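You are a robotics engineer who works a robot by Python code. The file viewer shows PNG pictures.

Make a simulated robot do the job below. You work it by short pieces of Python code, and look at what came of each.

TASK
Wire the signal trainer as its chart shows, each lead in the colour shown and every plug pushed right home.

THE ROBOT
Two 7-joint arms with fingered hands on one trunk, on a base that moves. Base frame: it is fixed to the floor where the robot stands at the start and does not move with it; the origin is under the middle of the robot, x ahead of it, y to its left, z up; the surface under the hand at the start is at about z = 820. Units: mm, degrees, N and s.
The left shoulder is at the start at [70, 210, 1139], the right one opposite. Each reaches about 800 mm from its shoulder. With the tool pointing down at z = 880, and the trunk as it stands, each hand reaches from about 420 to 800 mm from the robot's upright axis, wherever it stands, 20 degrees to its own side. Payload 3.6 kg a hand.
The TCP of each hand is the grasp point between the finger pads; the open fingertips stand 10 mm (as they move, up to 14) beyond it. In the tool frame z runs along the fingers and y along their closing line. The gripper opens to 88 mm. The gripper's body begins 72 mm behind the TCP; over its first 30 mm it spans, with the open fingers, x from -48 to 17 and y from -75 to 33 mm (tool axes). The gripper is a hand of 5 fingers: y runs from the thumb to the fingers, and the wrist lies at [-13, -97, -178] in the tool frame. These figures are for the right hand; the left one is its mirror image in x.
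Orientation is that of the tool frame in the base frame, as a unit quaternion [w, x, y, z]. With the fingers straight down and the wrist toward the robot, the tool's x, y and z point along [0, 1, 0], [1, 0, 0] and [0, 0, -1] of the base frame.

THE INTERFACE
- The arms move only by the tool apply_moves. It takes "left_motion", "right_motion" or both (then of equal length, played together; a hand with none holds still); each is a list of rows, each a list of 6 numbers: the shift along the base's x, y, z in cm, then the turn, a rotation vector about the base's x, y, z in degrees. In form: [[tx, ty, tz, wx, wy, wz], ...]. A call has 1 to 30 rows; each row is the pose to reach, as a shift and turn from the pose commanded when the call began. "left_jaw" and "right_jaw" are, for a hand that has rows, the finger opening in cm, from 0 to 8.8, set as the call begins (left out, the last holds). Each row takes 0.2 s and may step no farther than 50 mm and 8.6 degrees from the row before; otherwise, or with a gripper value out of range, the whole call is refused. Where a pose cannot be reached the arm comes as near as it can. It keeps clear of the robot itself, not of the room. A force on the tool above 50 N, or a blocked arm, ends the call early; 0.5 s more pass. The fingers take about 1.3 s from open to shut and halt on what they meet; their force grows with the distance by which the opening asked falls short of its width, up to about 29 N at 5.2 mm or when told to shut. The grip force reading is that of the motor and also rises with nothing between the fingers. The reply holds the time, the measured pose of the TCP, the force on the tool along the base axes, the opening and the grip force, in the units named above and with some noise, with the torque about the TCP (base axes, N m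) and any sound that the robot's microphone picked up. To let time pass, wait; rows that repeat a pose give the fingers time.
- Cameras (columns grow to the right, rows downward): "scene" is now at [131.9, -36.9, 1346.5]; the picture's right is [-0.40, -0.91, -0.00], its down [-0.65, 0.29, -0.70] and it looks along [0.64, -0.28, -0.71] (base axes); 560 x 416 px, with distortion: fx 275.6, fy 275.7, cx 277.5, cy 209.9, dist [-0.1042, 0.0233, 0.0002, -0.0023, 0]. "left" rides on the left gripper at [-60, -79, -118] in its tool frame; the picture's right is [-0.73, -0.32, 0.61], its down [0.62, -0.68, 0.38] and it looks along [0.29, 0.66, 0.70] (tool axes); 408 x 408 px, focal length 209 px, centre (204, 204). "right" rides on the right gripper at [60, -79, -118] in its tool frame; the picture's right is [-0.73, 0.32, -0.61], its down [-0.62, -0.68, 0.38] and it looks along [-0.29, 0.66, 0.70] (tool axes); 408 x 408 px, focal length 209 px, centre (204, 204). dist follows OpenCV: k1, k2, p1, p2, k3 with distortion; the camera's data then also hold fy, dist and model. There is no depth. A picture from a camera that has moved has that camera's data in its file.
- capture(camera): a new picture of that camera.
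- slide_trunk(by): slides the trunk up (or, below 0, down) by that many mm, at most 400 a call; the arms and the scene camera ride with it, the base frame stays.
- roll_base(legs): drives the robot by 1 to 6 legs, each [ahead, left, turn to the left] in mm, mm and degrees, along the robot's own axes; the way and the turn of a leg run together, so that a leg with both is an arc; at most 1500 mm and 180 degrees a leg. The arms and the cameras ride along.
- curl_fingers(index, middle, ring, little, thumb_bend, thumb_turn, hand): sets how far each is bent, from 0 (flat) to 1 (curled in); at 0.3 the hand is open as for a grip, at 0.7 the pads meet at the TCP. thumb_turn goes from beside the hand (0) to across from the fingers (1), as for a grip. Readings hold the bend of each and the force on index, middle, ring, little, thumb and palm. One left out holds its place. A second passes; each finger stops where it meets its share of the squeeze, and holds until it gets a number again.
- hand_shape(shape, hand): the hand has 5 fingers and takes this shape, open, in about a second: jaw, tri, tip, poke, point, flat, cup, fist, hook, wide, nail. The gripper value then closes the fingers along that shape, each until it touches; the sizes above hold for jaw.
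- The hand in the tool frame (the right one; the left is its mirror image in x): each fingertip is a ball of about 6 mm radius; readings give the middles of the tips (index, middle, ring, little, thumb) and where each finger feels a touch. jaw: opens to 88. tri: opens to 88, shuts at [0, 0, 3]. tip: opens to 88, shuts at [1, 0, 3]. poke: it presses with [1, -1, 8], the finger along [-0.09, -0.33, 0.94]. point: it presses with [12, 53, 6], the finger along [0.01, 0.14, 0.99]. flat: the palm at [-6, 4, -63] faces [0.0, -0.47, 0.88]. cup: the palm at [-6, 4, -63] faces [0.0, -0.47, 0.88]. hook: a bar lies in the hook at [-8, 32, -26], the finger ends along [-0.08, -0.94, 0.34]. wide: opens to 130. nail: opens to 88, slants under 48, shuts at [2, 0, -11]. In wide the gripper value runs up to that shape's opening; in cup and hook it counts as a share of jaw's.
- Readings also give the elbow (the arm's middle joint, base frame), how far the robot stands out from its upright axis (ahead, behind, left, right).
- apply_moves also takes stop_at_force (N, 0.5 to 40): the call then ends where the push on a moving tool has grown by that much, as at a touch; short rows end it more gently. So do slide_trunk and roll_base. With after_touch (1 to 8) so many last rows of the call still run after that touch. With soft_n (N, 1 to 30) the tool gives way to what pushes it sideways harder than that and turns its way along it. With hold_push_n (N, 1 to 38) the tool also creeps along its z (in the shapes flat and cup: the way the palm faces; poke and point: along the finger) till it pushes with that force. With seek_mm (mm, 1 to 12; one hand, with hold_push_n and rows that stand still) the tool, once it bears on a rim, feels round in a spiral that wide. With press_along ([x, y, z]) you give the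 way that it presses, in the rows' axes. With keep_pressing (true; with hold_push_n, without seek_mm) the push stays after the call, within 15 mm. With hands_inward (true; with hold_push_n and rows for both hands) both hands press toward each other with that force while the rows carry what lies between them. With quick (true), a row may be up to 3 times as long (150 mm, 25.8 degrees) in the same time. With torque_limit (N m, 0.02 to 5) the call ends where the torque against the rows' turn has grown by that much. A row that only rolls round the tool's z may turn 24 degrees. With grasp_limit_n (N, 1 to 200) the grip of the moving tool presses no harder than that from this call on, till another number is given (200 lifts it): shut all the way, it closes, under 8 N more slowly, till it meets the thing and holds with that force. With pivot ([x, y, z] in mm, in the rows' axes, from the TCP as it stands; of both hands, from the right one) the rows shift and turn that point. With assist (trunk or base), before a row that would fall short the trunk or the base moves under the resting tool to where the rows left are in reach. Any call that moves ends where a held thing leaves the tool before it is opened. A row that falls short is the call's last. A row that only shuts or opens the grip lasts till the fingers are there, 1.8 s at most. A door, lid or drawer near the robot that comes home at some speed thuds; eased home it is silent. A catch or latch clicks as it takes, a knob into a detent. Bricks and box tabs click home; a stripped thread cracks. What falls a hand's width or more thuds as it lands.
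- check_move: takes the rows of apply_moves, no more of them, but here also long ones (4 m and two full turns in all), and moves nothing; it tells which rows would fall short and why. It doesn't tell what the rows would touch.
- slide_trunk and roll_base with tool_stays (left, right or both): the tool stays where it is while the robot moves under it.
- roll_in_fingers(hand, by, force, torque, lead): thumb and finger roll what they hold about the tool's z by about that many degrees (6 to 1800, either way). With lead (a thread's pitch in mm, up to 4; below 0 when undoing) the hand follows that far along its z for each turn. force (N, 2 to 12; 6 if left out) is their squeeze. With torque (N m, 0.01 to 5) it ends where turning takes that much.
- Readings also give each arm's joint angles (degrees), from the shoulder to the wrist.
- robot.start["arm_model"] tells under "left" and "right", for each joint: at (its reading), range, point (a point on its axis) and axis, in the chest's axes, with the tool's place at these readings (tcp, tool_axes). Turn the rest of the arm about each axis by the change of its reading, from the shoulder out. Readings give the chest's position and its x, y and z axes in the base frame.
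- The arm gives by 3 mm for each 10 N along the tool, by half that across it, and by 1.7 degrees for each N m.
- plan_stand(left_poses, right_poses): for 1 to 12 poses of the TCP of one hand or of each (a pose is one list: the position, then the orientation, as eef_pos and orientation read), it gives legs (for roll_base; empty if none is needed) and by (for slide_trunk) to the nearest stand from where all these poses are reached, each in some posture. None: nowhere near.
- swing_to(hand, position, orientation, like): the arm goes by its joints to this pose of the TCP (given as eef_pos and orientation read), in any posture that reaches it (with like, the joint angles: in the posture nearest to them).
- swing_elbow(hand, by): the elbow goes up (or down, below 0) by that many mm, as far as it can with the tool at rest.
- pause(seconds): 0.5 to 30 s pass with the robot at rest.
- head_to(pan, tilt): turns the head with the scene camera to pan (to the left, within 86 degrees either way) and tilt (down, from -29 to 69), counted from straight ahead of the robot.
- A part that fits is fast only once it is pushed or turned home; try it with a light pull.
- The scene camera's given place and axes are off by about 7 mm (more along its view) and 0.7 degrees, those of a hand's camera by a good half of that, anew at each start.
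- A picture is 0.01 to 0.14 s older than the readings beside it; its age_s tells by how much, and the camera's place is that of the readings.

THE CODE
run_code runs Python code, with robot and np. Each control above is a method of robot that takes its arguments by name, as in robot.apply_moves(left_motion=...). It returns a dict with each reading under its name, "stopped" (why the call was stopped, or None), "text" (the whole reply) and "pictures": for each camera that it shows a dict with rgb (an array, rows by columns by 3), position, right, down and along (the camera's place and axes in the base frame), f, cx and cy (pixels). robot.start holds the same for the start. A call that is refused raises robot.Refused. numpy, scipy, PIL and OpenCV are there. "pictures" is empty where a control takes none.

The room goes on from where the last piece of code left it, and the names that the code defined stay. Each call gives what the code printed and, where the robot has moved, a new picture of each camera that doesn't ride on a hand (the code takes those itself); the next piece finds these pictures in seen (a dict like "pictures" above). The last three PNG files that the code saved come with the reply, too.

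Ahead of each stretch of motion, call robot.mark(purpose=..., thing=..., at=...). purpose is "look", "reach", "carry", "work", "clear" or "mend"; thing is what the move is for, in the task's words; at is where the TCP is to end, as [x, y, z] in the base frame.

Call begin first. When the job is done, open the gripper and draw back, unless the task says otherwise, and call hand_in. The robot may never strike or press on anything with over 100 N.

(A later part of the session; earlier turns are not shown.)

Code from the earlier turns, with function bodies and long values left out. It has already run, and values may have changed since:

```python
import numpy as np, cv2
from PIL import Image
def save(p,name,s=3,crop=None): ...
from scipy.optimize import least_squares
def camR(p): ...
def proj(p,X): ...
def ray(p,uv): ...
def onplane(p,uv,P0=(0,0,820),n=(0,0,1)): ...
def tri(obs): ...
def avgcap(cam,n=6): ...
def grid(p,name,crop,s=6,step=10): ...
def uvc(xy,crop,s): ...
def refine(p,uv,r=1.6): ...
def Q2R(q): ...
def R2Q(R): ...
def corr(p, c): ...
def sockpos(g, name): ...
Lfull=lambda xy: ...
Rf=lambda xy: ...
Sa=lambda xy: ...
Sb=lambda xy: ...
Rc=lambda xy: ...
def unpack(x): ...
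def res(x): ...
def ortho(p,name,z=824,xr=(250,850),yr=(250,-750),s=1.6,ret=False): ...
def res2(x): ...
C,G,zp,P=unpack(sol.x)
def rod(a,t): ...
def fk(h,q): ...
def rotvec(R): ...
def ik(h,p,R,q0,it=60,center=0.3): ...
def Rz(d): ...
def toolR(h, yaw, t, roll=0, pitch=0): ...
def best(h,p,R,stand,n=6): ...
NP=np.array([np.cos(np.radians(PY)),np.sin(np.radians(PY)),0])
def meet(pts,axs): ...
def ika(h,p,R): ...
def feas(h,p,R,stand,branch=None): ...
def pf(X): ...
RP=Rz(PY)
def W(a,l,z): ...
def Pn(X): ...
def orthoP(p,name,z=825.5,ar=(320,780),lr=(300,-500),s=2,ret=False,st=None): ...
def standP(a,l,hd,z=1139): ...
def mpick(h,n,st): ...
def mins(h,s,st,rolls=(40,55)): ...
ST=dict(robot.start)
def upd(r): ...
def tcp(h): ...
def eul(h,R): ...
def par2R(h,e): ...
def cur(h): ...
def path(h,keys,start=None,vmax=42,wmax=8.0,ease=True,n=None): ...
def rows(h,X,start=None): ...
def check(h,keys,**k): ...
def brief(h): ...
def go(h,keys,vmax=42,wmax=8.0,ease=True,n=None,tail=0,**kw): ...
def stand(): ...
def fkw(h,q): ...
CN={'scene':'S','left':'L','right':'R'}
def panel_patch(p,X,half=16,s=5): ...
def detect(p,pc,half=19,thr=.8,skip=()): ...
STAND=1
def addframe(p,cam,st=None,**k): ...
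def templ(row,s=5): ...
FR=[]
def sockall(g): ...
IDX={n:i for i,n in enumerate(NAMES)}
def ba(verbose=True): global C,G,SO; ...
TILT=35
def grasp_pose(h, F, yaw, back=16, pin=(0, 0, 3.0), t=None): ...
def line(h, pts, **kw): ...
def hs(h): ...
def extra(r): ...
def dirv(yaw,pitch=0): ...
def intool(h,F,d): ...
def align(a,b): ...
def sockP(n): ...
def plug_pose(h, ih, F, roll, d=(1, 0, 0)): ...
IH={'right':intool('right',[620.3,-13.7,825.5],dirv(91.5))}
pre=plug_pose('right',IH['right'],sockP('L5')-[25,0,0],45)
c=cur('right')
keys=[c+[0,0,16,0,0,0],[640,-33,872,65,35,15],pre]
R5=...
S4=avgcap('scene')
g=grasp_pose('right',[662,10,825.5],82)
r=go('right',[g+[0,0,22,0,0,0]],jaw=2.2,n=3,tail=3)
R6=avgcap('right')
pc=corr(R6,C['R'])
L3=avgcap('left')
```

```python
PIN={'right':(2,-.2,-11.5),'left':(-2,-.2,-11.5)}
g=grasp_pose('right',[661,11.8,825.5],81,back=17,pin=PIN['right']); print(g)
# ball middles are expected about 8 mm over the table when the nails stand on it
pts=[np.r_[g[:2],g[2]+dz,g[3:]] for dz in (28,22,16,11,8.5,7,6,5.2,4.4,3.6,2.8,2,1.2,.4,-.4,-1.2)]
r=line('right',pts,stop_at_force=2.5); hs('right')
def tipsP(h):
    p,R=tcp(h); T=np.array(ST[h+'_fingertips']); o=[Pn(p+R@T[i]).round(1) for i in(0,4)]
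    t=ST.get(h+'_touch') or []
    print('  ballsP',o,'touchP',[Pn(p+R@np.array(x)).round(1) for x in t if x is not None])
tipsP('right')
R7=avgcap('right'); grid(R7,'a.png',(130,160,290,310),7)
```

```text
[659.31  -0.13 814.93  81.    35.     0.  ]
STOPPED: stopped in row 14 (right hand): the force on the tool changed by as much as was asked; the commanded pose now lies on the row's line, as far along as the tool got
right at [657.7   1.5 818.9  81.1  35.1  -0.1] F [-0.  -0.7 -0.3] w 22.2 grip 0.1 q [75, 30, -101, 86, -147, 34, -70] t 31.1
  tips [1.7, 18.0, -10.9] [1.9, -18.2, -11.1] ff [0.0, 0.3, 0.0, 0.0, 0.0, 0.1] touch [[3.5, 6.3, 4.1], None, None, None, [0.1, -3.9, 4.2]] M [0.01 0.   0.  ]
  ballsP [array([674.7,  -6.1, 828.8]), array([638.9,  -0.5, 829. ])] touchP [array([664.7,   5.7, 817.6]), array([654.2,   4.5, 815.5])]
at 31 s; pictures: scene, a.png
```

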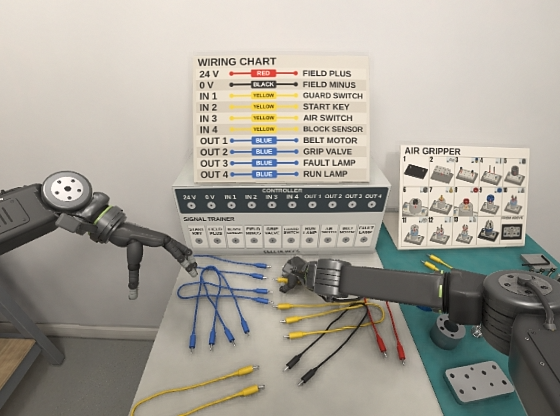

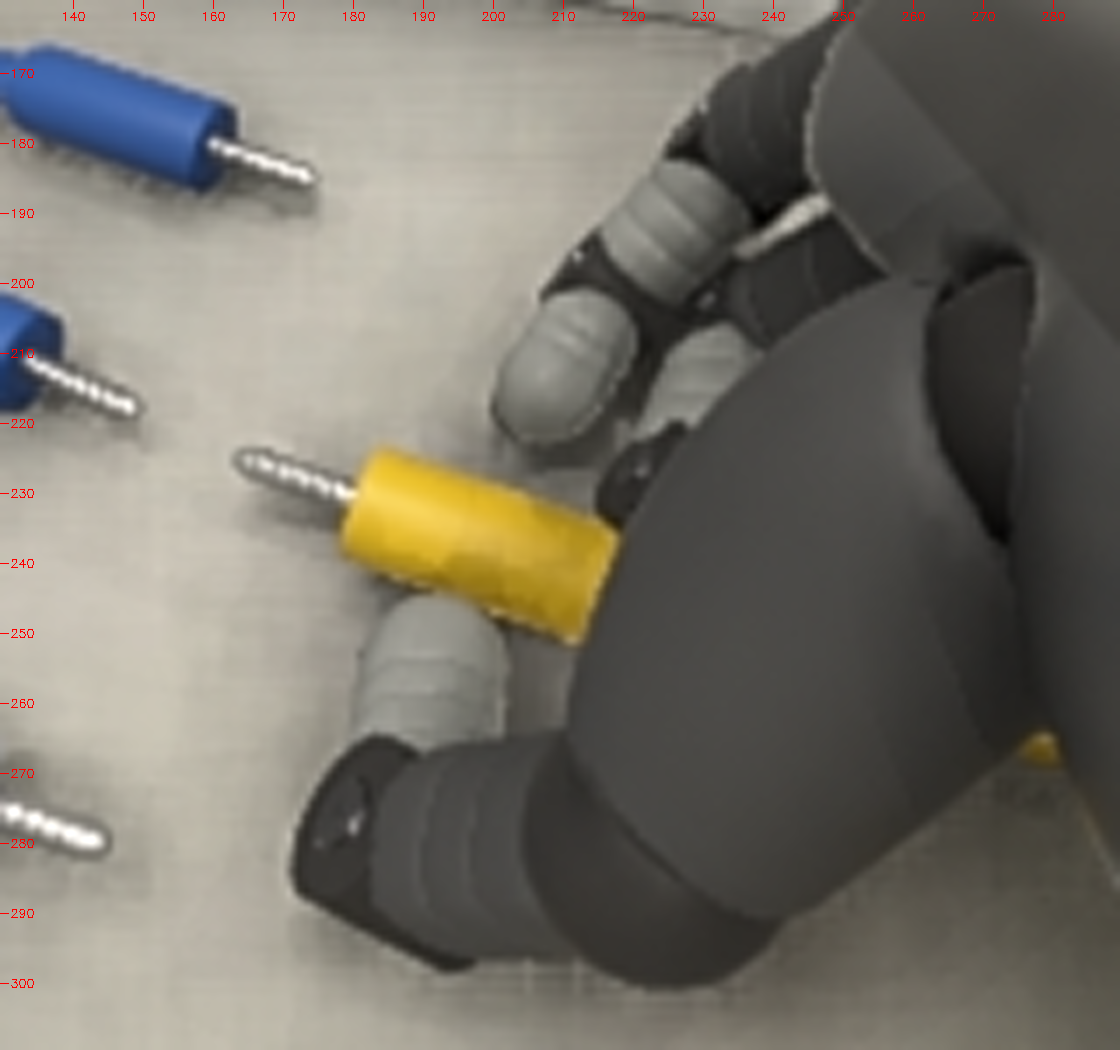

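```python
def upd(r):
    for h in('left','right'):
        if h+'_eef_pos' in r: ST.pop(h+'_touch',None)
    for k,v in r.items():
        if k not in('pictures',): ST[k]=v
    if r.get('stopped'): print('STOPPED:',r['stopped'])
    return r
robot.mark(purpose='reach',thing='yellow lead',at=list(W(*g[:3])))
e=np.r_[659.3,-.1,817.8,81,35,0]
r=line('right',[e]*3,hold_push_n=3,press_along=[0,0,-1]); hs('right'); tipsP('right'); extra(r)
e=cur('right')
r=line('right',[e]*4,hold_push_n=3,press_along=[0,0,-1],jaw=0,grasp_limit_n=5); hs('right'); tipsP('right'); extra(r)
R7=avgcap('right'); grid(R7,'a.png',(130,160,290,310),7)
```

```text
right at [659.8  -1.2 818.2  81.2  35.   -0.3] F [ 0.2 -0.1  3.5] w 22.3 grip 0.0 q [75, 30, -101, 86, -147, 34, -70] t 32.4
  tips [1.7, 18.0, -10.9] [1.9, -18.2, -11.1] ff [0.1, 0.3, 0.4, 0.8, 1.6, 0.1] touch [None, None, [-29.0, 19.9, -24.4], [-42.3, 13.6, -32.7], [-2.0, -18.1, -5.4]] M [-0.07  0.03  0.02]
  ballsP [array([676.8,  -8.7, 828.2]), array([641. ,  -3.1, 828.3])] touchP [array([673.6, -41.5, 821.6]), array([665. , -56. , 820.8]), array([641.1,  -3.1, 821.4])]
right at [659.6  -1.7 816.4  81.3  34.9  -0.1] F [ 0.5 -0.2  2.5] w 5.7 grip 5.0 q [75, 30, -101, 86, -147, 34, -71] t 33.9
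  tips [3.3, 5.5, -9.9] [1.3, -13.9, -11.5] ff [5.5, 0.0, 0.5, 0.5, 6.5, 0.0] touch [[3.1, 1.7, -10.3], None, [-28.6, 19.0, -24.0], [-40.6, 11.9, -33.5], [1.9, -9.5, -9.3]] M [-0.08  0.05  0.04]
  ballsP [array([664.6,  -5.5, 826.4]), array([645. ,  -5.1, 826.6])] touchP [array([660.8,  -5.3, 826.6]), array([672.8, -41.3, 819.8]), array([663.5, -55.4, 820.7]), array([649.7,  -4. , 825.1])]
at 34 s; pictures: scene, a.png
```

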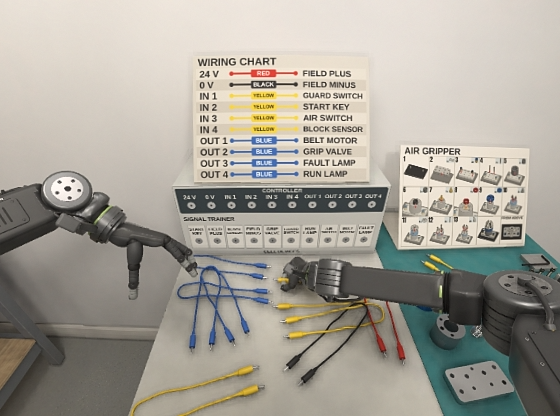

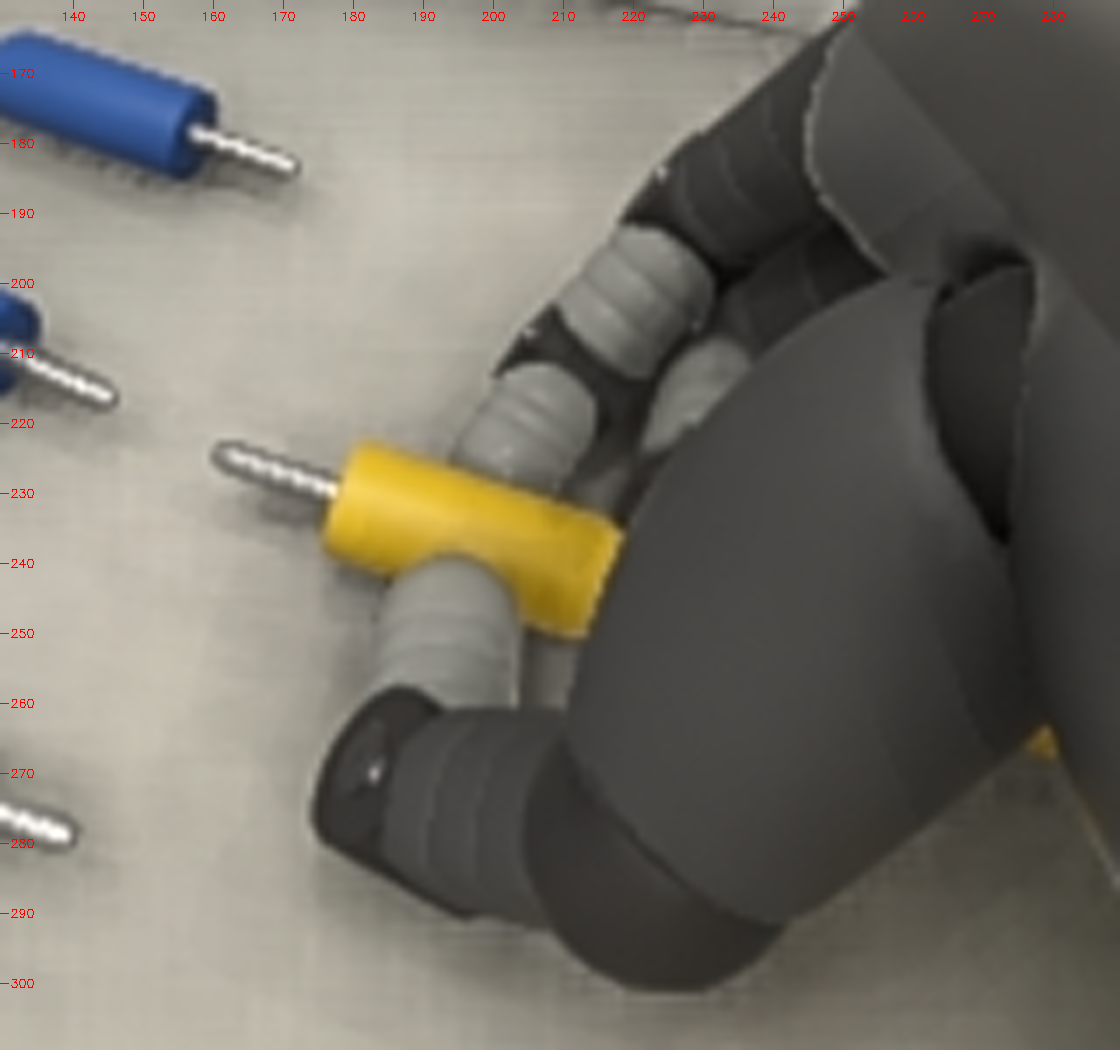

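```python
c=cur('right')
robot.mark(purpose='carry',thing='yellow lead to GUARD SWITCH',at=list(W(*pre[:3])))
r=line('right',[c+[0,0,dz,0,0,0] for dz in(4,11,19,24)],grasp_limit_n=9); hs('right'); tipsP('right'); extra(r)
R8=avgcap('right'); grid(R8,'a.png',(130,180,260,290),8); print(addframe(R8,'R',thr=.93))
```

```text
right at [659.9  -2.2 840.   81.2  35.   -0. ] F [-0.4  0.4  0. ] w 3.2 grip 3.9 q [77, 31, -101, 88, -144, 36, -72] t 35.7
  tips [2.9, 4.4, -7.8] [1.6, -14.5, -10.6] ff [6.1, 0.0, 0.0, 0.0, 6.1, 0.0] touch [[2.7, 1.6, -8.8], None, None, None, [2.4, -10.5, -11.1]] M [0.02 0.03 0.04]
  ballsP [array([664. ,  -4.9, 848.1]), array([644.9,  -4.6, 849.6])] touchP [array([661.1,  -5.2, 848.8]), array([648.9,  -4.9, 850.5])]
{'L1': 0.99, 'L2': 0.99, 'L3': 0.99, 'L4': 0.99, 'L5': 0.99, 'L6': 0.93, 'L7': 0.99}
at 36 s; pictures: scene, a.png
```

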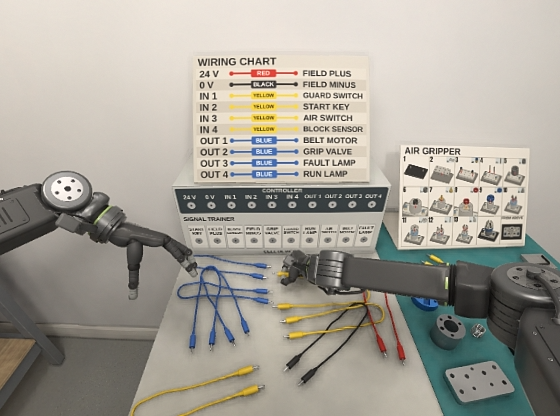

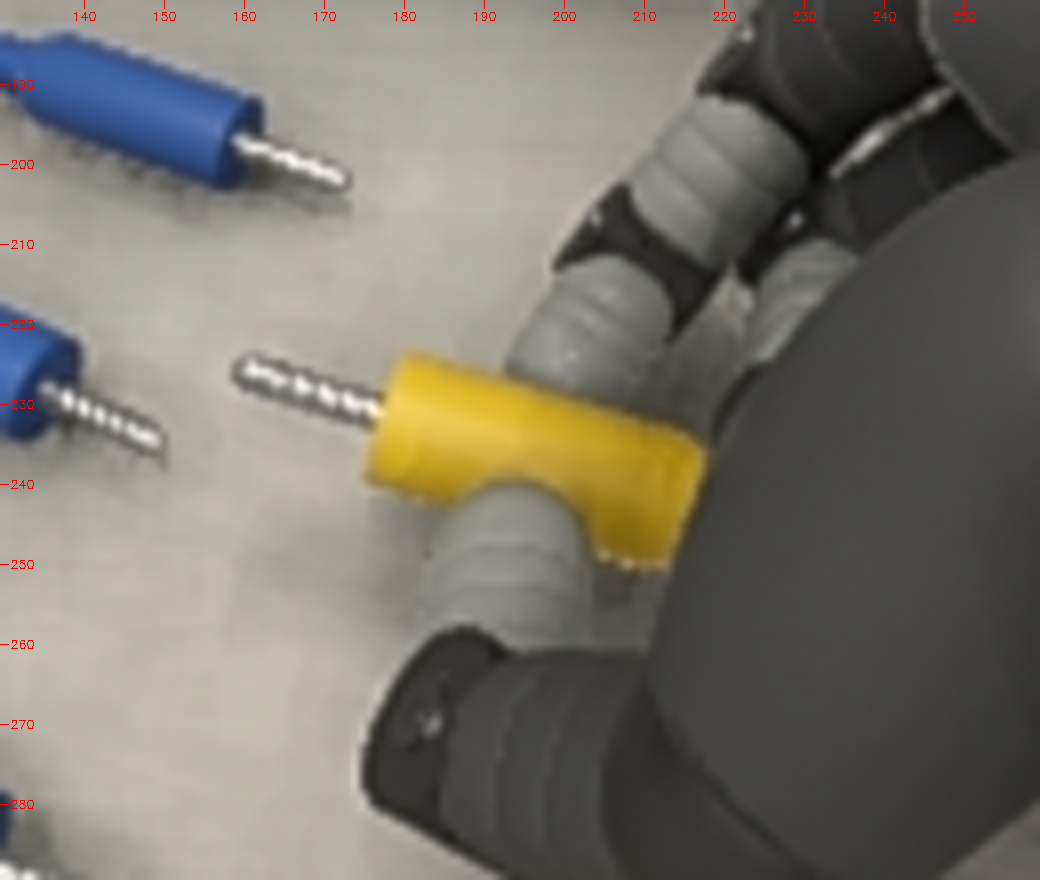

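```python
print(addframe(R5,'R',half=30,thr=.9)); ba()
def chroma(rgb,col):
    f=rgb.astype(np.float32); R_,G_,B_=f[...,0],f[...,1],f[...,2]
    if col=='yellow': return np.clip((((R_+G_)/2-B_)/((R_+G_)/2+8)-.12)/.62,0,1)
    if col=='blue': return np.clip(((B_-R_)/(B_+R_+16)+.05)/.40,0,1)
    if col=='red': return np.clip(((R_-G_)/(R_+G_+16)-.02)/.5,0,1)
    if col=='black': return np.clip((130-f.mean(-1))/80,0,1)
PR,PLEN,PINL=5.5,26.,13.
def circ(Cn,d,r,n=20):
    a=np.cross(d,[.1,.2,1.]); a/=np.linalg.norm(a); b=np.cross(d,a); t=np.arange(n)*2*np.pi/n
    return Cn+r*(np.outer(np.cos(t),a)+np.outer(np.sin(t),b))
def hull(pc,F,d,s0,s1,r0,r1):
    return cv2.convexHull(proj(pc,np.r_[circ(F+s0*d,d,r0),circ(F+s1*d,d,r1)]).astype(np.float32))[:,0].astype(float)
def sdist(H,U):
    e=np.roll(H,-1,0)-H; L=np.linalg.norm(e,axis=1); k=L>1e-4; n=np.c_[e[k,1],-e[k,0]]/L[k,None]
    if ((H.mean(0)-H[k])*n).sum()>0: n=-n
    return (U@n.T-(H[k]*n).sum(1)).max(1)
def handmask(h,pc,U,st=None):
    st=st or ST; p=np.array(st[h+'_eef_pos']); R=Q2R(st[h+'_orientation']); T=np.array(st[h+'_fingertips'][4])
    a=p+R@T; dd=R@np.array([0,-.94,-.34]); m=np.zeros(len(U),bool)
    for s,r in((0,6.6),(5,7.4),(10,8),(16,8.5),(24,11)):
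        X=a+s*dd; z=(X-pc['position'])@np.array(pc['along']); m|=np.linalg.norm(U-proj(pc,X)[0],axis=1)<r*pc['f']/z+.8
    u=U[:,0] if h=='right' else 407-U[:,0]
    m|=(u>212+np.clip(258-U[:,1],0,99)**1.5*.035)
    return m
def fitplug(pc,col,F0,d0,mode,h=None,st=None,z=826.4,y0=None,sg=(4,6),blur=.7):
    # world frame. mode 'table': lies flat at height z; 'hand': axis passes the pinch; 'free'
    ch=chroma(pc['rgb'],col); F=np.array(F0,float); d=np.array(d0,float); st=st or ST
    if mode=='hand':
        p=np.array(st[h+'_eef_pos']); R=Q2R(st[h+'_orientation']); T=np.array(st[h+'_fingertips']); pm=(T[0]+T[4])/2
    for it,bl in enumerate((2.5,1.2,blur)):
        a=np.cross(d,[0,0,1.]); a/=np.linalg.norm(a); b=np.cross(a,d)
        H=hull(pc,F,d,0,-PLEN,PR,PR); mg=4+2*bl; lo=np.maximum(H.min(0)-mg,0).astype(int); hi=np.minimum(H.max(0)+mg,np.array(ch.shape[::-1])-1).astype(int)
        uu,vv=np.meshgrid(np.arange(lo[0],hi[0]+1),np.arange(lo[1],hi[1]+1)); U=np.c_[uu.ravel(),vv.ravel()].astype(float)
        ok=(sdist(H,U)<mg-1)&(sdist(hull(pc,F,d,.5,PINL,1.9,1.9),U)>.5)&(sdist(hull(pc,F,d,-PLEN-7,-PLEN-30,9,9),U)>0)
        if h: ok&=~handmask(h,pc,U,st)
        U=U[ok]; im=cv2.GaussianBlur(ch,(0,0),bl-blur+.01) if bl>blur else ch; v=im[U[:,1].astype(int),U[:,0].astype(int)]
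        def mk(x):
            dd=d+np.radians(x[3])*a+np.radians(x[4])*b; return F+x[:3],dd/np.linalg.norm(dd)
        def rs(x):
            f,dd=mk(x); s=np.minimum(sdist(hull(pc,f,dd,0,-PLEN,PR,PR),U),sdist(hull(pc,f,dd,-PLEN,-PLEN-9,3.6,2.3),U))
            r=list((1/(1+np.exp(np.clip((s-x[5])/(.58*bl),-30,30)))-v)/.25)+[x[5]/.5]+list((f-F0)/sg[0]*.3)+list(np.degrees(dd-d0)/sg[1]*.3)
            if mode=='table': r+=[(f[2]-z)/.05,np.degrees(dd[2])/.1]
            if mode=='hand':
                ft,dt=R.T@(f-p),R.T@dd; q=ft+((pm-ft)@dt)*dt
                r+=[(q[1]-pm[1]-(y0 or 0))/.05,np.degrees(dt[1]-YAW0)/YAWS]
            return np.array(r)
        s=least_squares(rs,np.zeros(6),loss='soft_l1',diff_step=None,x_scale=[1,1,1,2,2,.5],jac=lambda x:np.array([(rs(x+.05*e)-rs(x-.05*e))/.1 for e in np.eye(6)]).T,max_nfev=25); F,d=mk(s.x)
    return F,d,float(np.sqrt(np.mean(s.fun[:len(U)]**2))*.25),s.x[5]
YAW0,YAWS=0,1.5
def overlay(pc,plugs,name=None,half=34,s=10,socks=(),ctr=None):
    c=(proj(pc,plugs[0][0]-3*plugs[0][1])[0] if ctr is None else np.array(ctr)).round().astype(int); x0,y0=c[0]-half,c[1]-half
    im=cv2.getRectSubPix(pc['rgb'],(2*half+1,2*half+1),(float(c[0]),float(c[1]))); im=cv2.resize(im,None,fx=s,fy=s,interpolation=cv2.INTER_CUBIC).copy()
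    T=lambda uv:((np.atleast_2d(uv)-[x0,y0]+.5)*s).astype(np.int32)
    for F,d in plugs:
        cv2.polylines(im,[T(hull(pc,F,d,0,-PLEN,PR,PR))],True,(0,255,0),1,cv2.LINE_AA); cv2.polylines(im,[T(hull(pc,F,d,0,PINL,1.75,1.2))],True,(255,0,255),1,cv2.LINE_AA)
    for X in socks:
        cv2.polylines(im,[T(proj(pc,circ(X,NP,10.1,32)))],True,(0,255,255),1,cv2.LINE_AA); cv2.drawMarker(im,tuple(T(proj(pc,X))[0].tolist()),(0,255,255),0,8,1)
    if name: Image.fromarray(im).save(name)
    return im
def ang(d): d=Pn(d); return np.degrees([np.arctan2(d[1],d[0]),np.arcsin(d[2])]).round(1)
pc=corr(R8,C['R']); F,d,q,e=fitplug(pc,'yellow',W(657.5,12,849.5),RP@dirv(81),'hand','right',y0=.3)
print(Pn(F),ang(d),q,e); IH['right']=intool('right',Pn(F),Pn(d)); print(IH)
overlay(pc,[(F,d)],'a.png')
```

```text
{'L3': 0.9, 'L4': 0.9, 'L5': 0.9, 'L6': 0.9}
C {'S': array([ 8.4 ,  2.56, -6.14, -0.08,  0.12,  0.24]), 'L': array([-0.36, -1.85,  2.09, -0.27,  0.51, -0.04]), 'R': array([ 5.85,  3.27, -2.27, -0.04,  0.11, -0.18])}
G [ 725.55 -205.21  -15.51   50.14  990.05  874.72] P [754.04 -27.78 874.72] sd [0.58 0.5  0.1  0.09 0.88 0.95] sdR [0.44 0.56 0.88 0.08 0.08 0.09] SO {0: array([ 1.57,  0.94, -0.03])}
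rms [('L', 0.11), ('R', 0.34), ('S', 0.19), ('S', 0.2), ('R', 0.64), ('L', 0.15), ('R', 0.53), ('R', 0.53), ('R', 0.41), ('R', 0.3)]
[656.6    7.71 849.78] [81.5 -4.5] 0.10230948424419968 0.4451988852852609
{'right': (array([13.17, -4.82, -2.72]), array([ 0.77, -0.01,  0.64]))}
at 36 s; pictures: a.png
```

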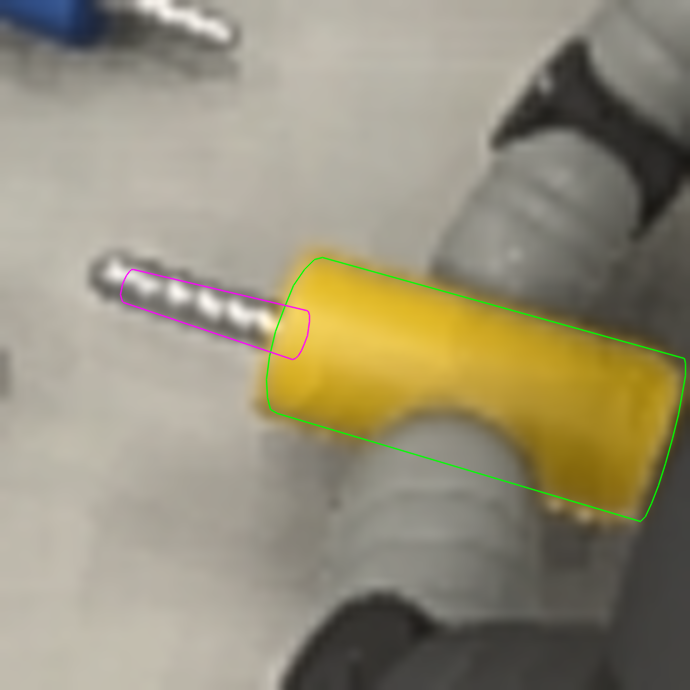

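```python
PINL=15.
pre=plug_pose('right',IH['right'],sockP('L5')-[28,0,0],45); print(pre)
keys=[[680,-14,862,50,36,18],pre]
r=check('right',keys)
r=go('right',keys,vmax=14,wmax=7); hs('right'); tipsP('right'); extra(r)
def inhand(h,col,ih=None,sock=None,name='a.png',n=4,frame=True):
    cam=CN[h]; p=avgcap(h,n)
    if frame: print(addframe(p,cam,half=24,thr=.88))
    pc=corr(p,C[cam]); pp,R=tcp(h); ih=ih or IH[h]
    F,d,q,e=fitplug(pc,col,pp+R@ih[0],R@ih[1],'hand',h,y0=.3); IH[h]=intool(h,Pn(F),Pn(d))
    print('plug face',Pn(F).round(1),'dir',ang(d),'tip',Pn(F+PINL*d).round(1),'fit',round(q,3),round(e,2),'in tool',IH[h])
    if sock: print('tip-socket',(Pn(F+PINL*d)-sockP(sock)).round(1))
    overlay(pc,[(F,d)],name,half=44,s=8,socks=[sockpos(G,sock)] if sock else (),ctr=proj(pc,F+4*d)[0]); return p
R9=inhand('right','yellow',sock='L5'); save(R9,'b.png',2.5)
```

```text
[717.58 -23.74 863.94  -0.44  39.22  45.01]
14 rows: every row is in reach
right fingertips at the last pose, as now bent (base frame): [[679.0, -224.0, 866.0], [646.0, -225.0, 888.0], [633.0, -218.0, 886.0], [623.0, -212.0, 885.0], [681.0, -211.0, 880.0]]
right at [717.8 -23.3 862.5  -0.6  38.8  44.6] F [ 0.3 -1.1 -0.8] w 3.2 grip 4.1 q [72, 19, -83, 73, -132, 69, -5] t 39.2
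  tips [2.9, 4.4, -7.8] [1.6, -14.5, -10.6] ff [6.2, 0.0, 0.1, 0.0, 6.1, 0.0] touch [[3.0, 1.4, -9.0], None, None, None, [1.8, -10.5, -11.3]] M [ 0.03 -0.    0.  ]
  ballsP [array([715.1, -32. , 865. ]), array([712.4, -19.4, 879.3])] touchP [array([714.4, -30.5, 867.9]), array([712.1, -22.7, 876.9])]
{'L3': 0.97, 'L4': 0.97, 'L5': 0.97, 'L6': 0.98, 'L7': 0.98}
plug face [725.6 -28.7 876.3] dir [-1.7  8.4] tip [740.4 -29.2 878.5] fit 0.155 0.16 in tool (array([14.65, -5.84, -5.66]), array([ 0.85, -0.09,  0.53]))
tip-socket [-13.6  -1.4   3.8]
at 39 s; pictures: scene, a.png, b.png
```

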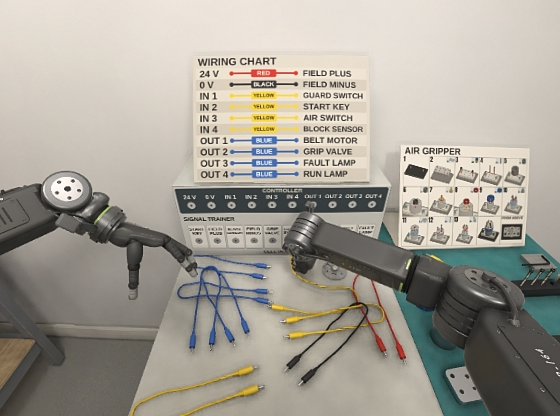

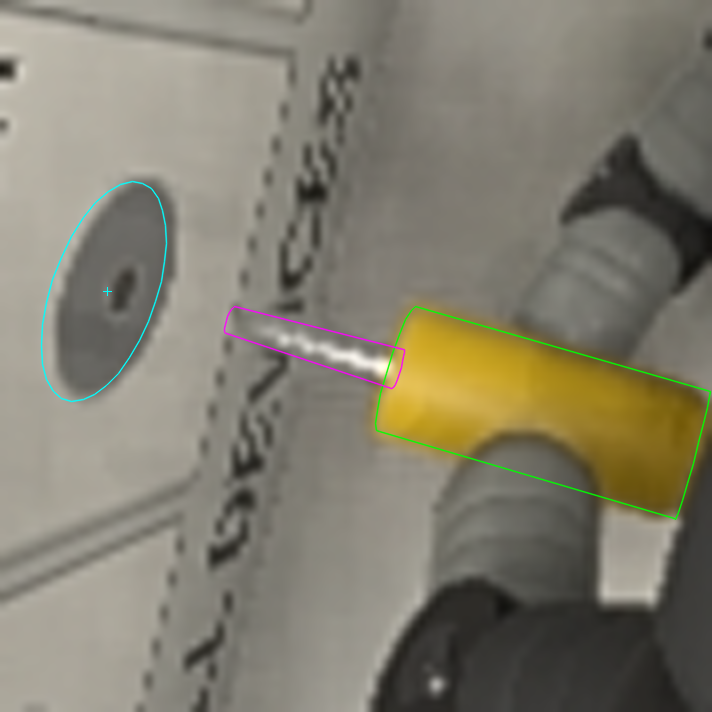

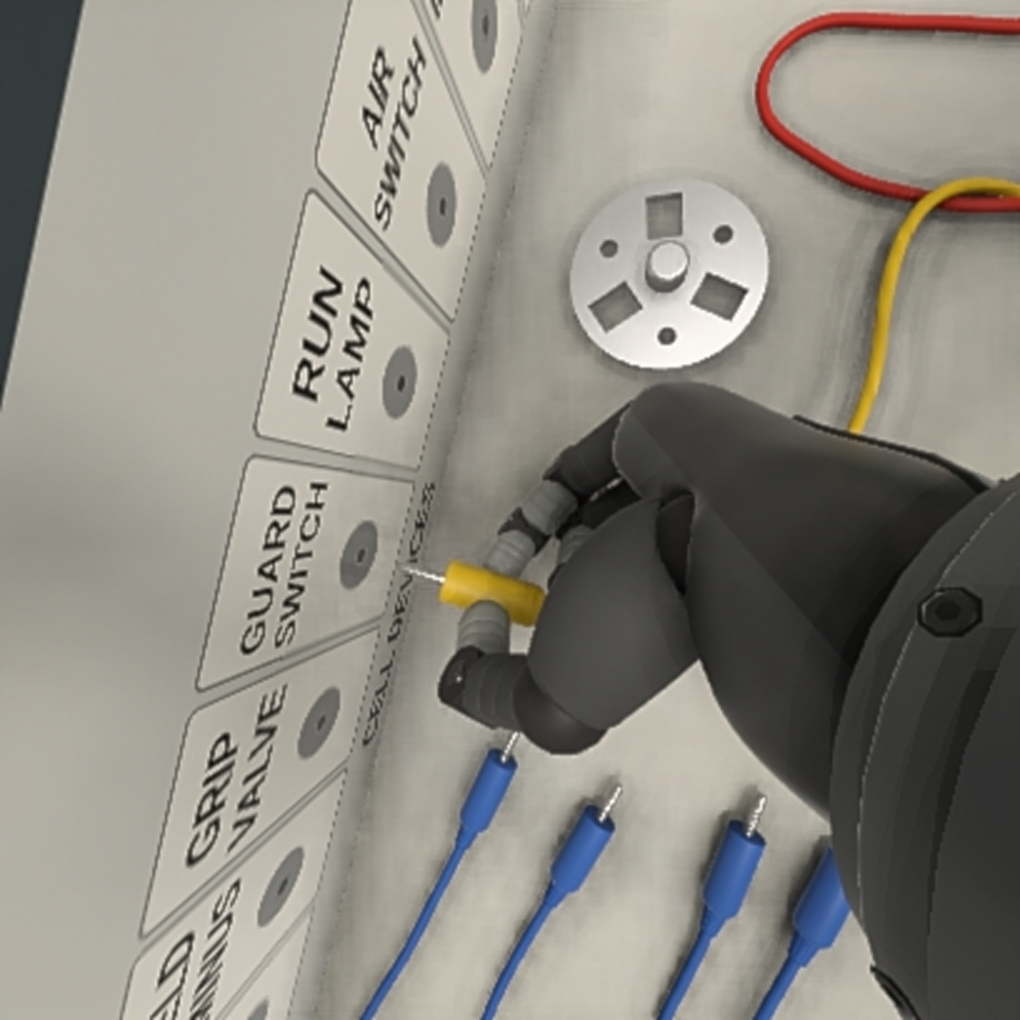

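```python
ba()
def pnp(f,prior=(1.5,.25)):
    # this picture's own camera correction from the sockets in it
    c0=C[f['cam']]; S=sockall(G)[[IDX[n] for n in f['d']]]; uv=np.array([v[0] for v in f['d'].values()])
    s=least_squares(lambda x:np.r_[(proj(corr(f['p'],c0+x),S)-uv).ravel()/.13,x[:3]/prior[0],x[3:]/prior[1]],np.zeros(6),loss='soft_l1',f_scale=2)
    return s.x,np.sqrt(np.mean(s.fun[:-6]**2))*.13
for f in FR:
    if f['cam']=='R': x,e=pnp(f); print(len(f['d']),x,round(e,3))
def crop(p,c,half=40,s=7): return cv2.resize(p['rgb'][c[1]-half:c[1]+half,c[0]-half:c[0]+half],None,fx=s,fy=s,interpolation=cv2.INTER_CUBIC)
Image.fromarray(np.hstack([crop(R8,(185,235),34,10),crop(R9,(185,235),34,10)])).save('a.png')
```

```text
C {'S': array([ 8.08,  2.81, -6.1 , -0.09,  0.15,  0.26]), 'L': array([-0.25, -1.67,  2.09, -0.27,  0.53, -0.01]), 'R': array([ 5.56,  3.53, -2.33, -0.04,  0.13, -0.16])}
G [ 725.22 -205.06  -15.55   50.12  989.97  874.69] P [753.66 -27.71 874.69] sd [0.55 0.43 0.1  0.08 0.83 0.89] sdR [0.38 0.45 0.86 0.06 0.08 0.08] SO {0: array([ 1.52,  0.71, -0.02])}
rms [('R', 0.31), ('S', 0.18), ('S', 0.19), ('R', 0.66), ('L', 0.14), ('R', 0.5), ('R', 0.54), ('R', 0.38), ('R', 0.56), ('R', 0.59)]
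19 [-0.42  2.04 -1.06  0.12  0.12  0.06] 0.038
14 [-0.44 -0.18 -0.12  0.08 -0.04 -0.05] 0.04
9 [-0.29 -0.34  0.96 -0.01 -0.03 -0.03] 0.042
5 [ 0.7   0.43 -0.29 -0.02 -0.   -0.01] 0.01
7 [ 0.11  0.28  0.16 -0.03 -0.01  0.03] 0.094
4 [ 0.81 -0.32 -0.69 -0.08  0.01  0.05] 0.039
5 [-0.49  0.01  0.12 -0.04 -0.04 -0.06] 0.032
at 39 s; pictures: a.png
```

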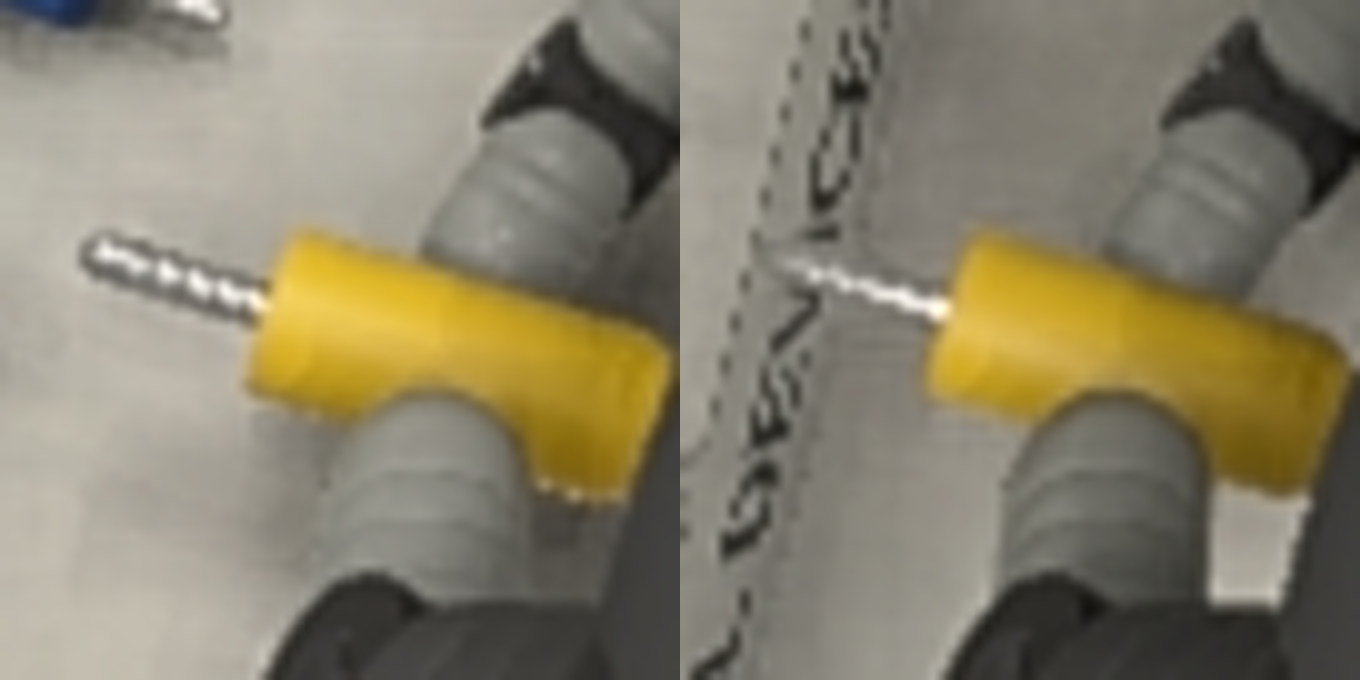

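```python
PR=5.65
def fitplug(pc,col,F0,d0,mode,h=None,st=None,z=826.4,y0=0,sg=(4,6),blur=.7,dt0=None,ds=(1.5,3.)):
    ch=chroma(pc['rgb'],col); F=np.array(F0,float); d=np.array(d0,float); st=st or ST
    if mode=='hand':
        p=np.array(st[h+'_eef_pos']); R=Q2R(st[h+'_orientation']); T=np.array(st[h+'_fingertips']); pm=(T[0]+T[4])/2
        dt0=R.T@d if dt0 is None else dt0; e1=np.array([0,1.,0]); e2=np.cross(dt0,e1)
    for it,bl in enumerate((2.5,1.2,blur)):
        a=np.cross(d,[0,0,1.]); a/=np.linalg.norm(a); b=np.cross(a,d)
        H=hull(pc,F,d,0,-PLEN,PR,PR); mg=4+2*bl; lo=np.maximum(H.min(0)-mg,0).astype(int); hi=np.minimum(H.max(0)+mg,np.array(ch.shape[::-1])-1).astype(int)
        uu,vv=np.meshgrid(np.arange(lo[0],hi[0]+1),np.arange(lo[1],hi[1]+1)); U=np.c_[uu.ravel(),vv.ravel()].astype(float)
        ok=(sdist(H,U)<mg-1)&(sdist(hull(pc,F,d,.5,PINL,1.9,1.9),U)>.5)&(sdist(hull(pc,F,d,-PLEN-7,-PLEN-30,9,9),U)>0)
        if h: ok&=~handmask(h,pc,U,st)
        U=U[ok]; im=cv2.GaussianBlur(ch,(0,0),bl-blur+.01) if bl>blur else ch; v=im[U[:,1].astype(int),U[:,0].astype(int)]
        def mk(x):
            dd=d+np.radians(x[3])*a+np.radians(x[4])*b; return F+x[:3],dd/np.linalg.norm(dd)
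        def rs(x):
            f,dd=mk(x); s=np.minimum(sdist(hull(pc,f,dd,0,-PLEN,PR,PR),U),sdist(hull(pc,f,dd,-PLEN,-PLEN-9,3.6,2.3),U))
            e=(1/(1+np.exp(np.clip((s-x[5])/(.58*bl),-30,30)))-v)/.3; e=e/(1+e*e)**.25*.7
            r=list(e)+[x[5]/.3]+list((f-F0)/sg[0]*.3)+list(np.degrees(dd-d0)/sg[1]*.3)
            if mode=='table': r+=[(f[2]-z)/.05,np.degrees(dd[2])/.1]
            if mode=='hand':
                ft,dt=R.T@(f-p),R.T@dd; q=ft+((pm-ft)@dt)*dt
                r+=[(q[1]-pm[1]-y0)/.05,np.degrees((dt-dt0)@e1)/ds[0]*2,np.degrees((dt-dt0)@e2)/ds[1]*2]
            return np.array(r)
        s=least_squares(rs,np.zeros(6),x_scale=[1,1,1,2,2,.5],jac=lambda x:np.array([(rs(x+.05*e)-rs(x-.05*e))/.1 for e in np.eye(6)]).T,max_nfev=25); F,d=mk(s.x)
    return F,d,float(np.sqrt(np.mean(s.fun[:len(U)]**2))*.3/.7),s.x[5]
Y0={'right':.3,'left':.3}
def nomd(h,t): return np.array([np.cos(np.radians(t))*(1 if h=='right' else -1),0,np.sin(np.radians(t))])
DT0={'right':nomd('right',35)}
def inhand(h,col,sock=None,name='a.png',n=4,p=None,keep=True):
    # returns the plug's face and direction in panel axes, with the camera placed by the sockets in this picture
    cam=CN[h]; new=p is None; p=p or avgcap(h,n); pc=corr(p,C[cam]); pp,R=tcp(h); ih=IH[h]
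    F,d,q,e=fitplug(pc,col,pp+R@ih[0],R@ih[1],'hand',h,y0=Y0[h],dt0=DT0[h]); IH[h]=intool(h,Pn(F),Pn(d))
    det=detect(p,pc,half=24,thr=.9); off=np.zeros(3); f=dict(p={a:b for a,b in p.items() if a!='rgb'},cam=cam,st=STAND,d=det)
    if len(det)>=2:
        if new and keep: FR.append(f)
        x,er=pnp(f); pf_=corr(p,C[cam]+x); X=sockpos(G,sock) if sock else F
        Xs=pc['position']+camR(pc).T@(camR(pf_)@(X-pf_['position'])); off=Xs-X
    OFF[h]=Pn(off)
    print('sockets',list(det),'off',OFF[h].round(1),'| dir',ang(d),'fit %.3f %.2f'%(q,e),'in tool',IH[h][0].round(1),IH[h][1])
    if sock: print('   tip-socket',(Pn(F+PINL*d-off)-sockP(sock)).round(1),' face-socket',(Pn(F-off)-sockP(sock)).round(1))
    if name: overlay(pc,[(F,d)],name,half=44,s=8,socks=[sockpos(G,sock)+off] if sock else (),ctr=proj(pc,F+4*d)[0])
    return p
OFF={}
IH['right']=(np.array([13.17,-4.82,-2.72]),nomd('right',36))
inhand('right','yellow','L5',p=R9);
```

```text
sockets ['L3', 'L4', 'L5', 'L6', 'L7'] off [-0.5 -0.3 -0. ] | dir [-1.1  2. ] fit 0.113 -0.02 in tool [13.9 -5.  -4.1] [ 0.8  -0.02  0.6 ]
   tip-socket [-12.2  -0.5   0.3]  face-socket [-27.1  -0.2  -0.2]
at 39 s; pictures: a.png
```

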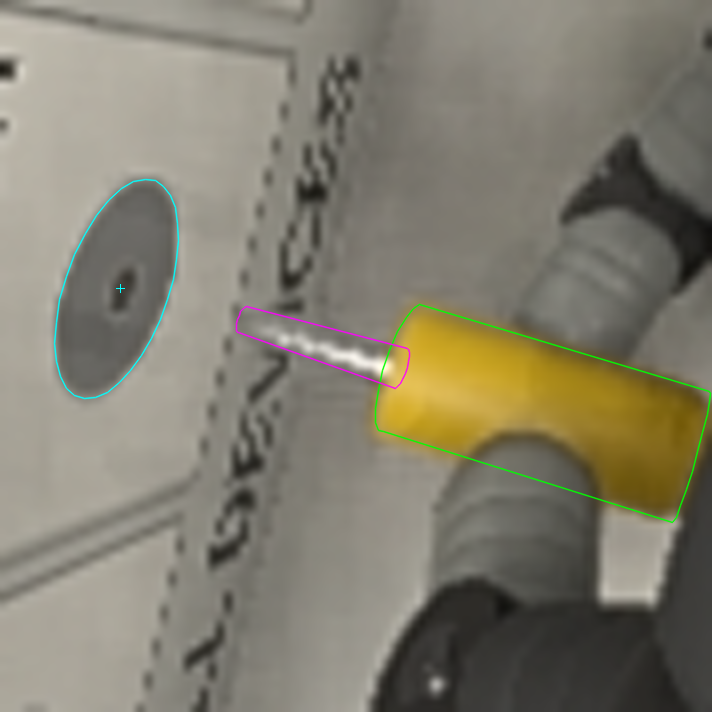

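```python
def aim(h,sock,gap,roll=None,dz=(0,0)):
    roll=cur(h)[5] if roll is None else roll
    return plug_pose(h,IH[h],sockP(sock)+OFF[h]+[-gap,dz[0],dz[1]],roll)
robot.mark(purpose='work',thing='yellow plug into GUARD SWITCH',at=list(W(*aim('right','L5',0)[:3])))
pts=[aim('right','L5',gp) for gp in (24,21,19,17.5,16.5,15.5,14.5,13.5,12.5,11.5,10.5,9.5,8.5,8)]
print(cur('right'),pts[0])
r=line('right',pts,stop_at_force=4); hs('right'); extra(r)
R10=inhand('right','yellow','L5')
```

```text
[717.76 -23.3  862.5   -0.55  38.76  44.58] [720.41 -23.25 862.98  -1.39  36.01  44.59]
STOPPED: stopped in row 11 (right hand): the force on the tool changed by as much as was asked; the commanded pose now lies on the row's line, as far along as the tool got
right at [730.6 -22.9 864.1  -1.1  36.5  45. ] F [-1.6 -0.   0. ] w 2.9 grip 7.3 q [73, 17, -82, 67, -128, 68, -10] t 42.0
  tips [2.9, 4.4, -7.8] [0.8, -13.7, -11.1] ff [9.1, 0.0, 0.1, 0.0, 8.9, 0.0] touch [[3.3, 1.2, -9.6], None, None, None, [1.3, -9.4, -11.2]] M [-0.03 -0.03  0.02]
  > stopped in row 11 (right hand): the force on the tool changed by as much as was asked; the commanded pose now lies on the row's line, as far along as the tool got
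sockets ['L3', 'L4', 'L5', 'L6', 'L7'] off [-1.2  0.9  0.5] | dir [0.4 0.1] fit 0.102 0.08 in tool [12.2 -4.6 -3.2] [ 0.79 -0.02  0.61]
   tip-socket [ 1.   0.2 -0.8]  face-socket [-14.    0.1  -0.9]
at 42 s; pictures: scene, a.png
```

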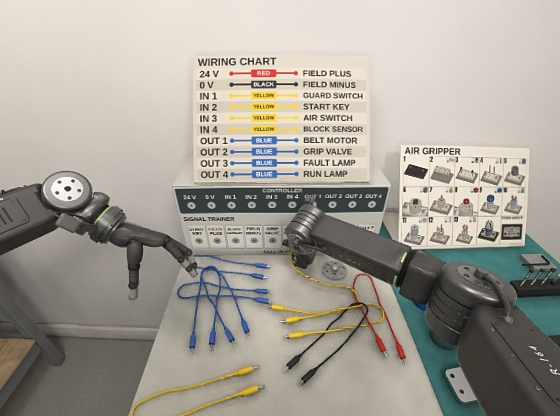

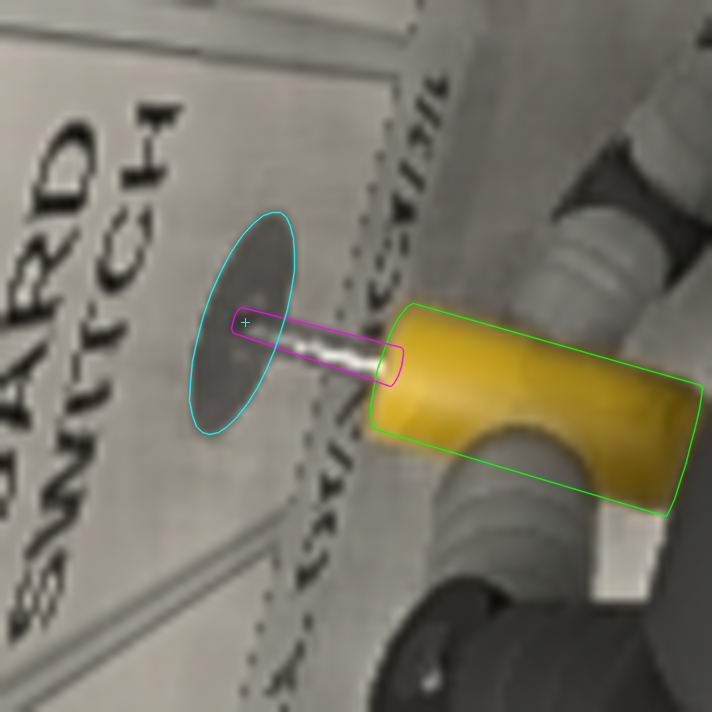

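```python
c=cur('right')
r=line('right',[c]*3,hold_push_n=10,press_along=list(NP),seek_mm=3); hs('right'); extra(r)
R11=inhand('right','yellow','L5')
```

```text
STOPPED: stopped in row 3 (right hand): it sank and bears again, or is held from two sides; the commanded pose is now the measured one
right at [749.6 -19.4 861.5   3.3  46.8  42.3] F [-2.9  1.2  0.8] w 1.2 grip 9.0 q [73, 14, -84, 64, -138, 65, -3] t 50.1
  tips [4.5, 2.6, -10.2] [0.8, -13.7, -11.1] ff [11.3, 0.0, 0.0, 0.0, 9.1, 0.1] touch [[4.7, 1.6, -10.7], None, None, None, [1.7, -9.6, -12.3]] M [ 0.04 -0.02 -0.03]
  > the right tool went since the first touch: [18.5, -2.5, -2.7]
  > stopped in row 3 (right hand): it sank and bears again, or is held from two sides; the commanded pose is now the measured one
sockets ['L3', 'L4', 'L6', 'L7'] off [-0.5  1.4 -0. ] | dir [-9.2 10.9] fit 0.168 -0.15 in tool [ 13.9  -5.  -11.8] [0.86 0.03 0.5 ]
   tip-socket [12.4 -4.   6.5]  face-socket [-2.2 -1.6  3.6]
at 50 s; pictures: scene, a.png
```

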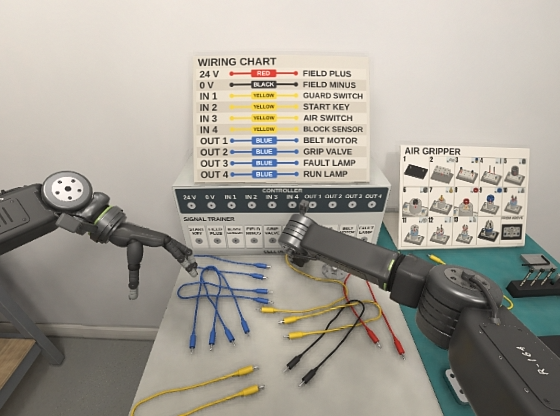

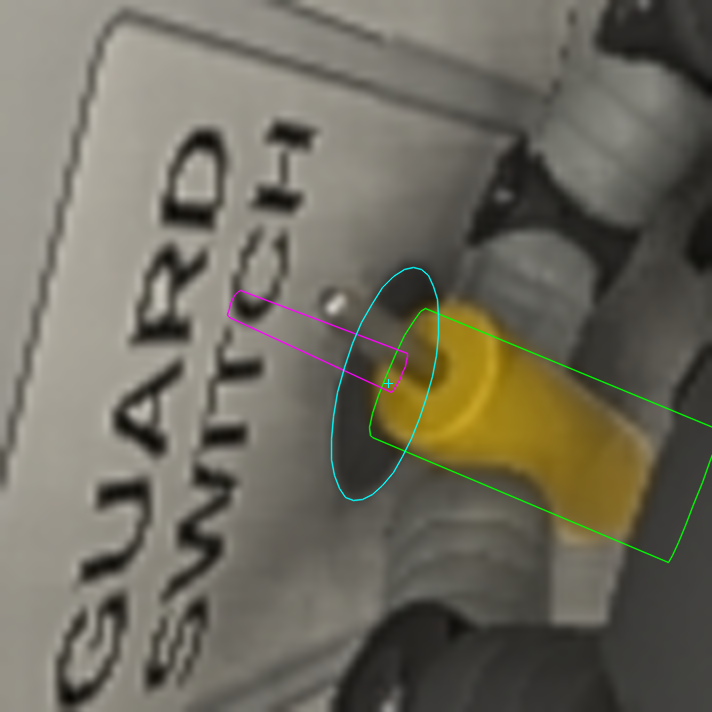

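```python
def enh(im,lo=30,hi=170): return np.clip((im.astype(float)-lo)/(hi-lo)*255,0,255).astype(np.uint8)
c10=proj(corr(R10,C['R']),sockpos(G,'L5'))[0].round().astype(int); c9=proj(corr(R9,C['R']),sockpos(G,'L5'))[0].round().astype(int); c6=proj(corr(R10,C['R']),sockpos(G,'L6'))[0].round().astype(int)
Image.fromarray(np.hstack([enh(crop(R10,c10+[4,0],18,14)),enh(crop(R10,c6+[4,0],18,14)),enh(crop(R9,c9+[8,0],18,14))])).save('a.png')
L4=avgcap('left'); grid(L4,'b.png',(90,100,220,230),7)
save(R11,'c.png',2.5)
print(Pn(corr(R10,C['R'])['position'])-sockP('L5'))
```

```text
[-51.83 -29.07 139.16]
at 50 s; pictures: a.png, b.png, c.png
```

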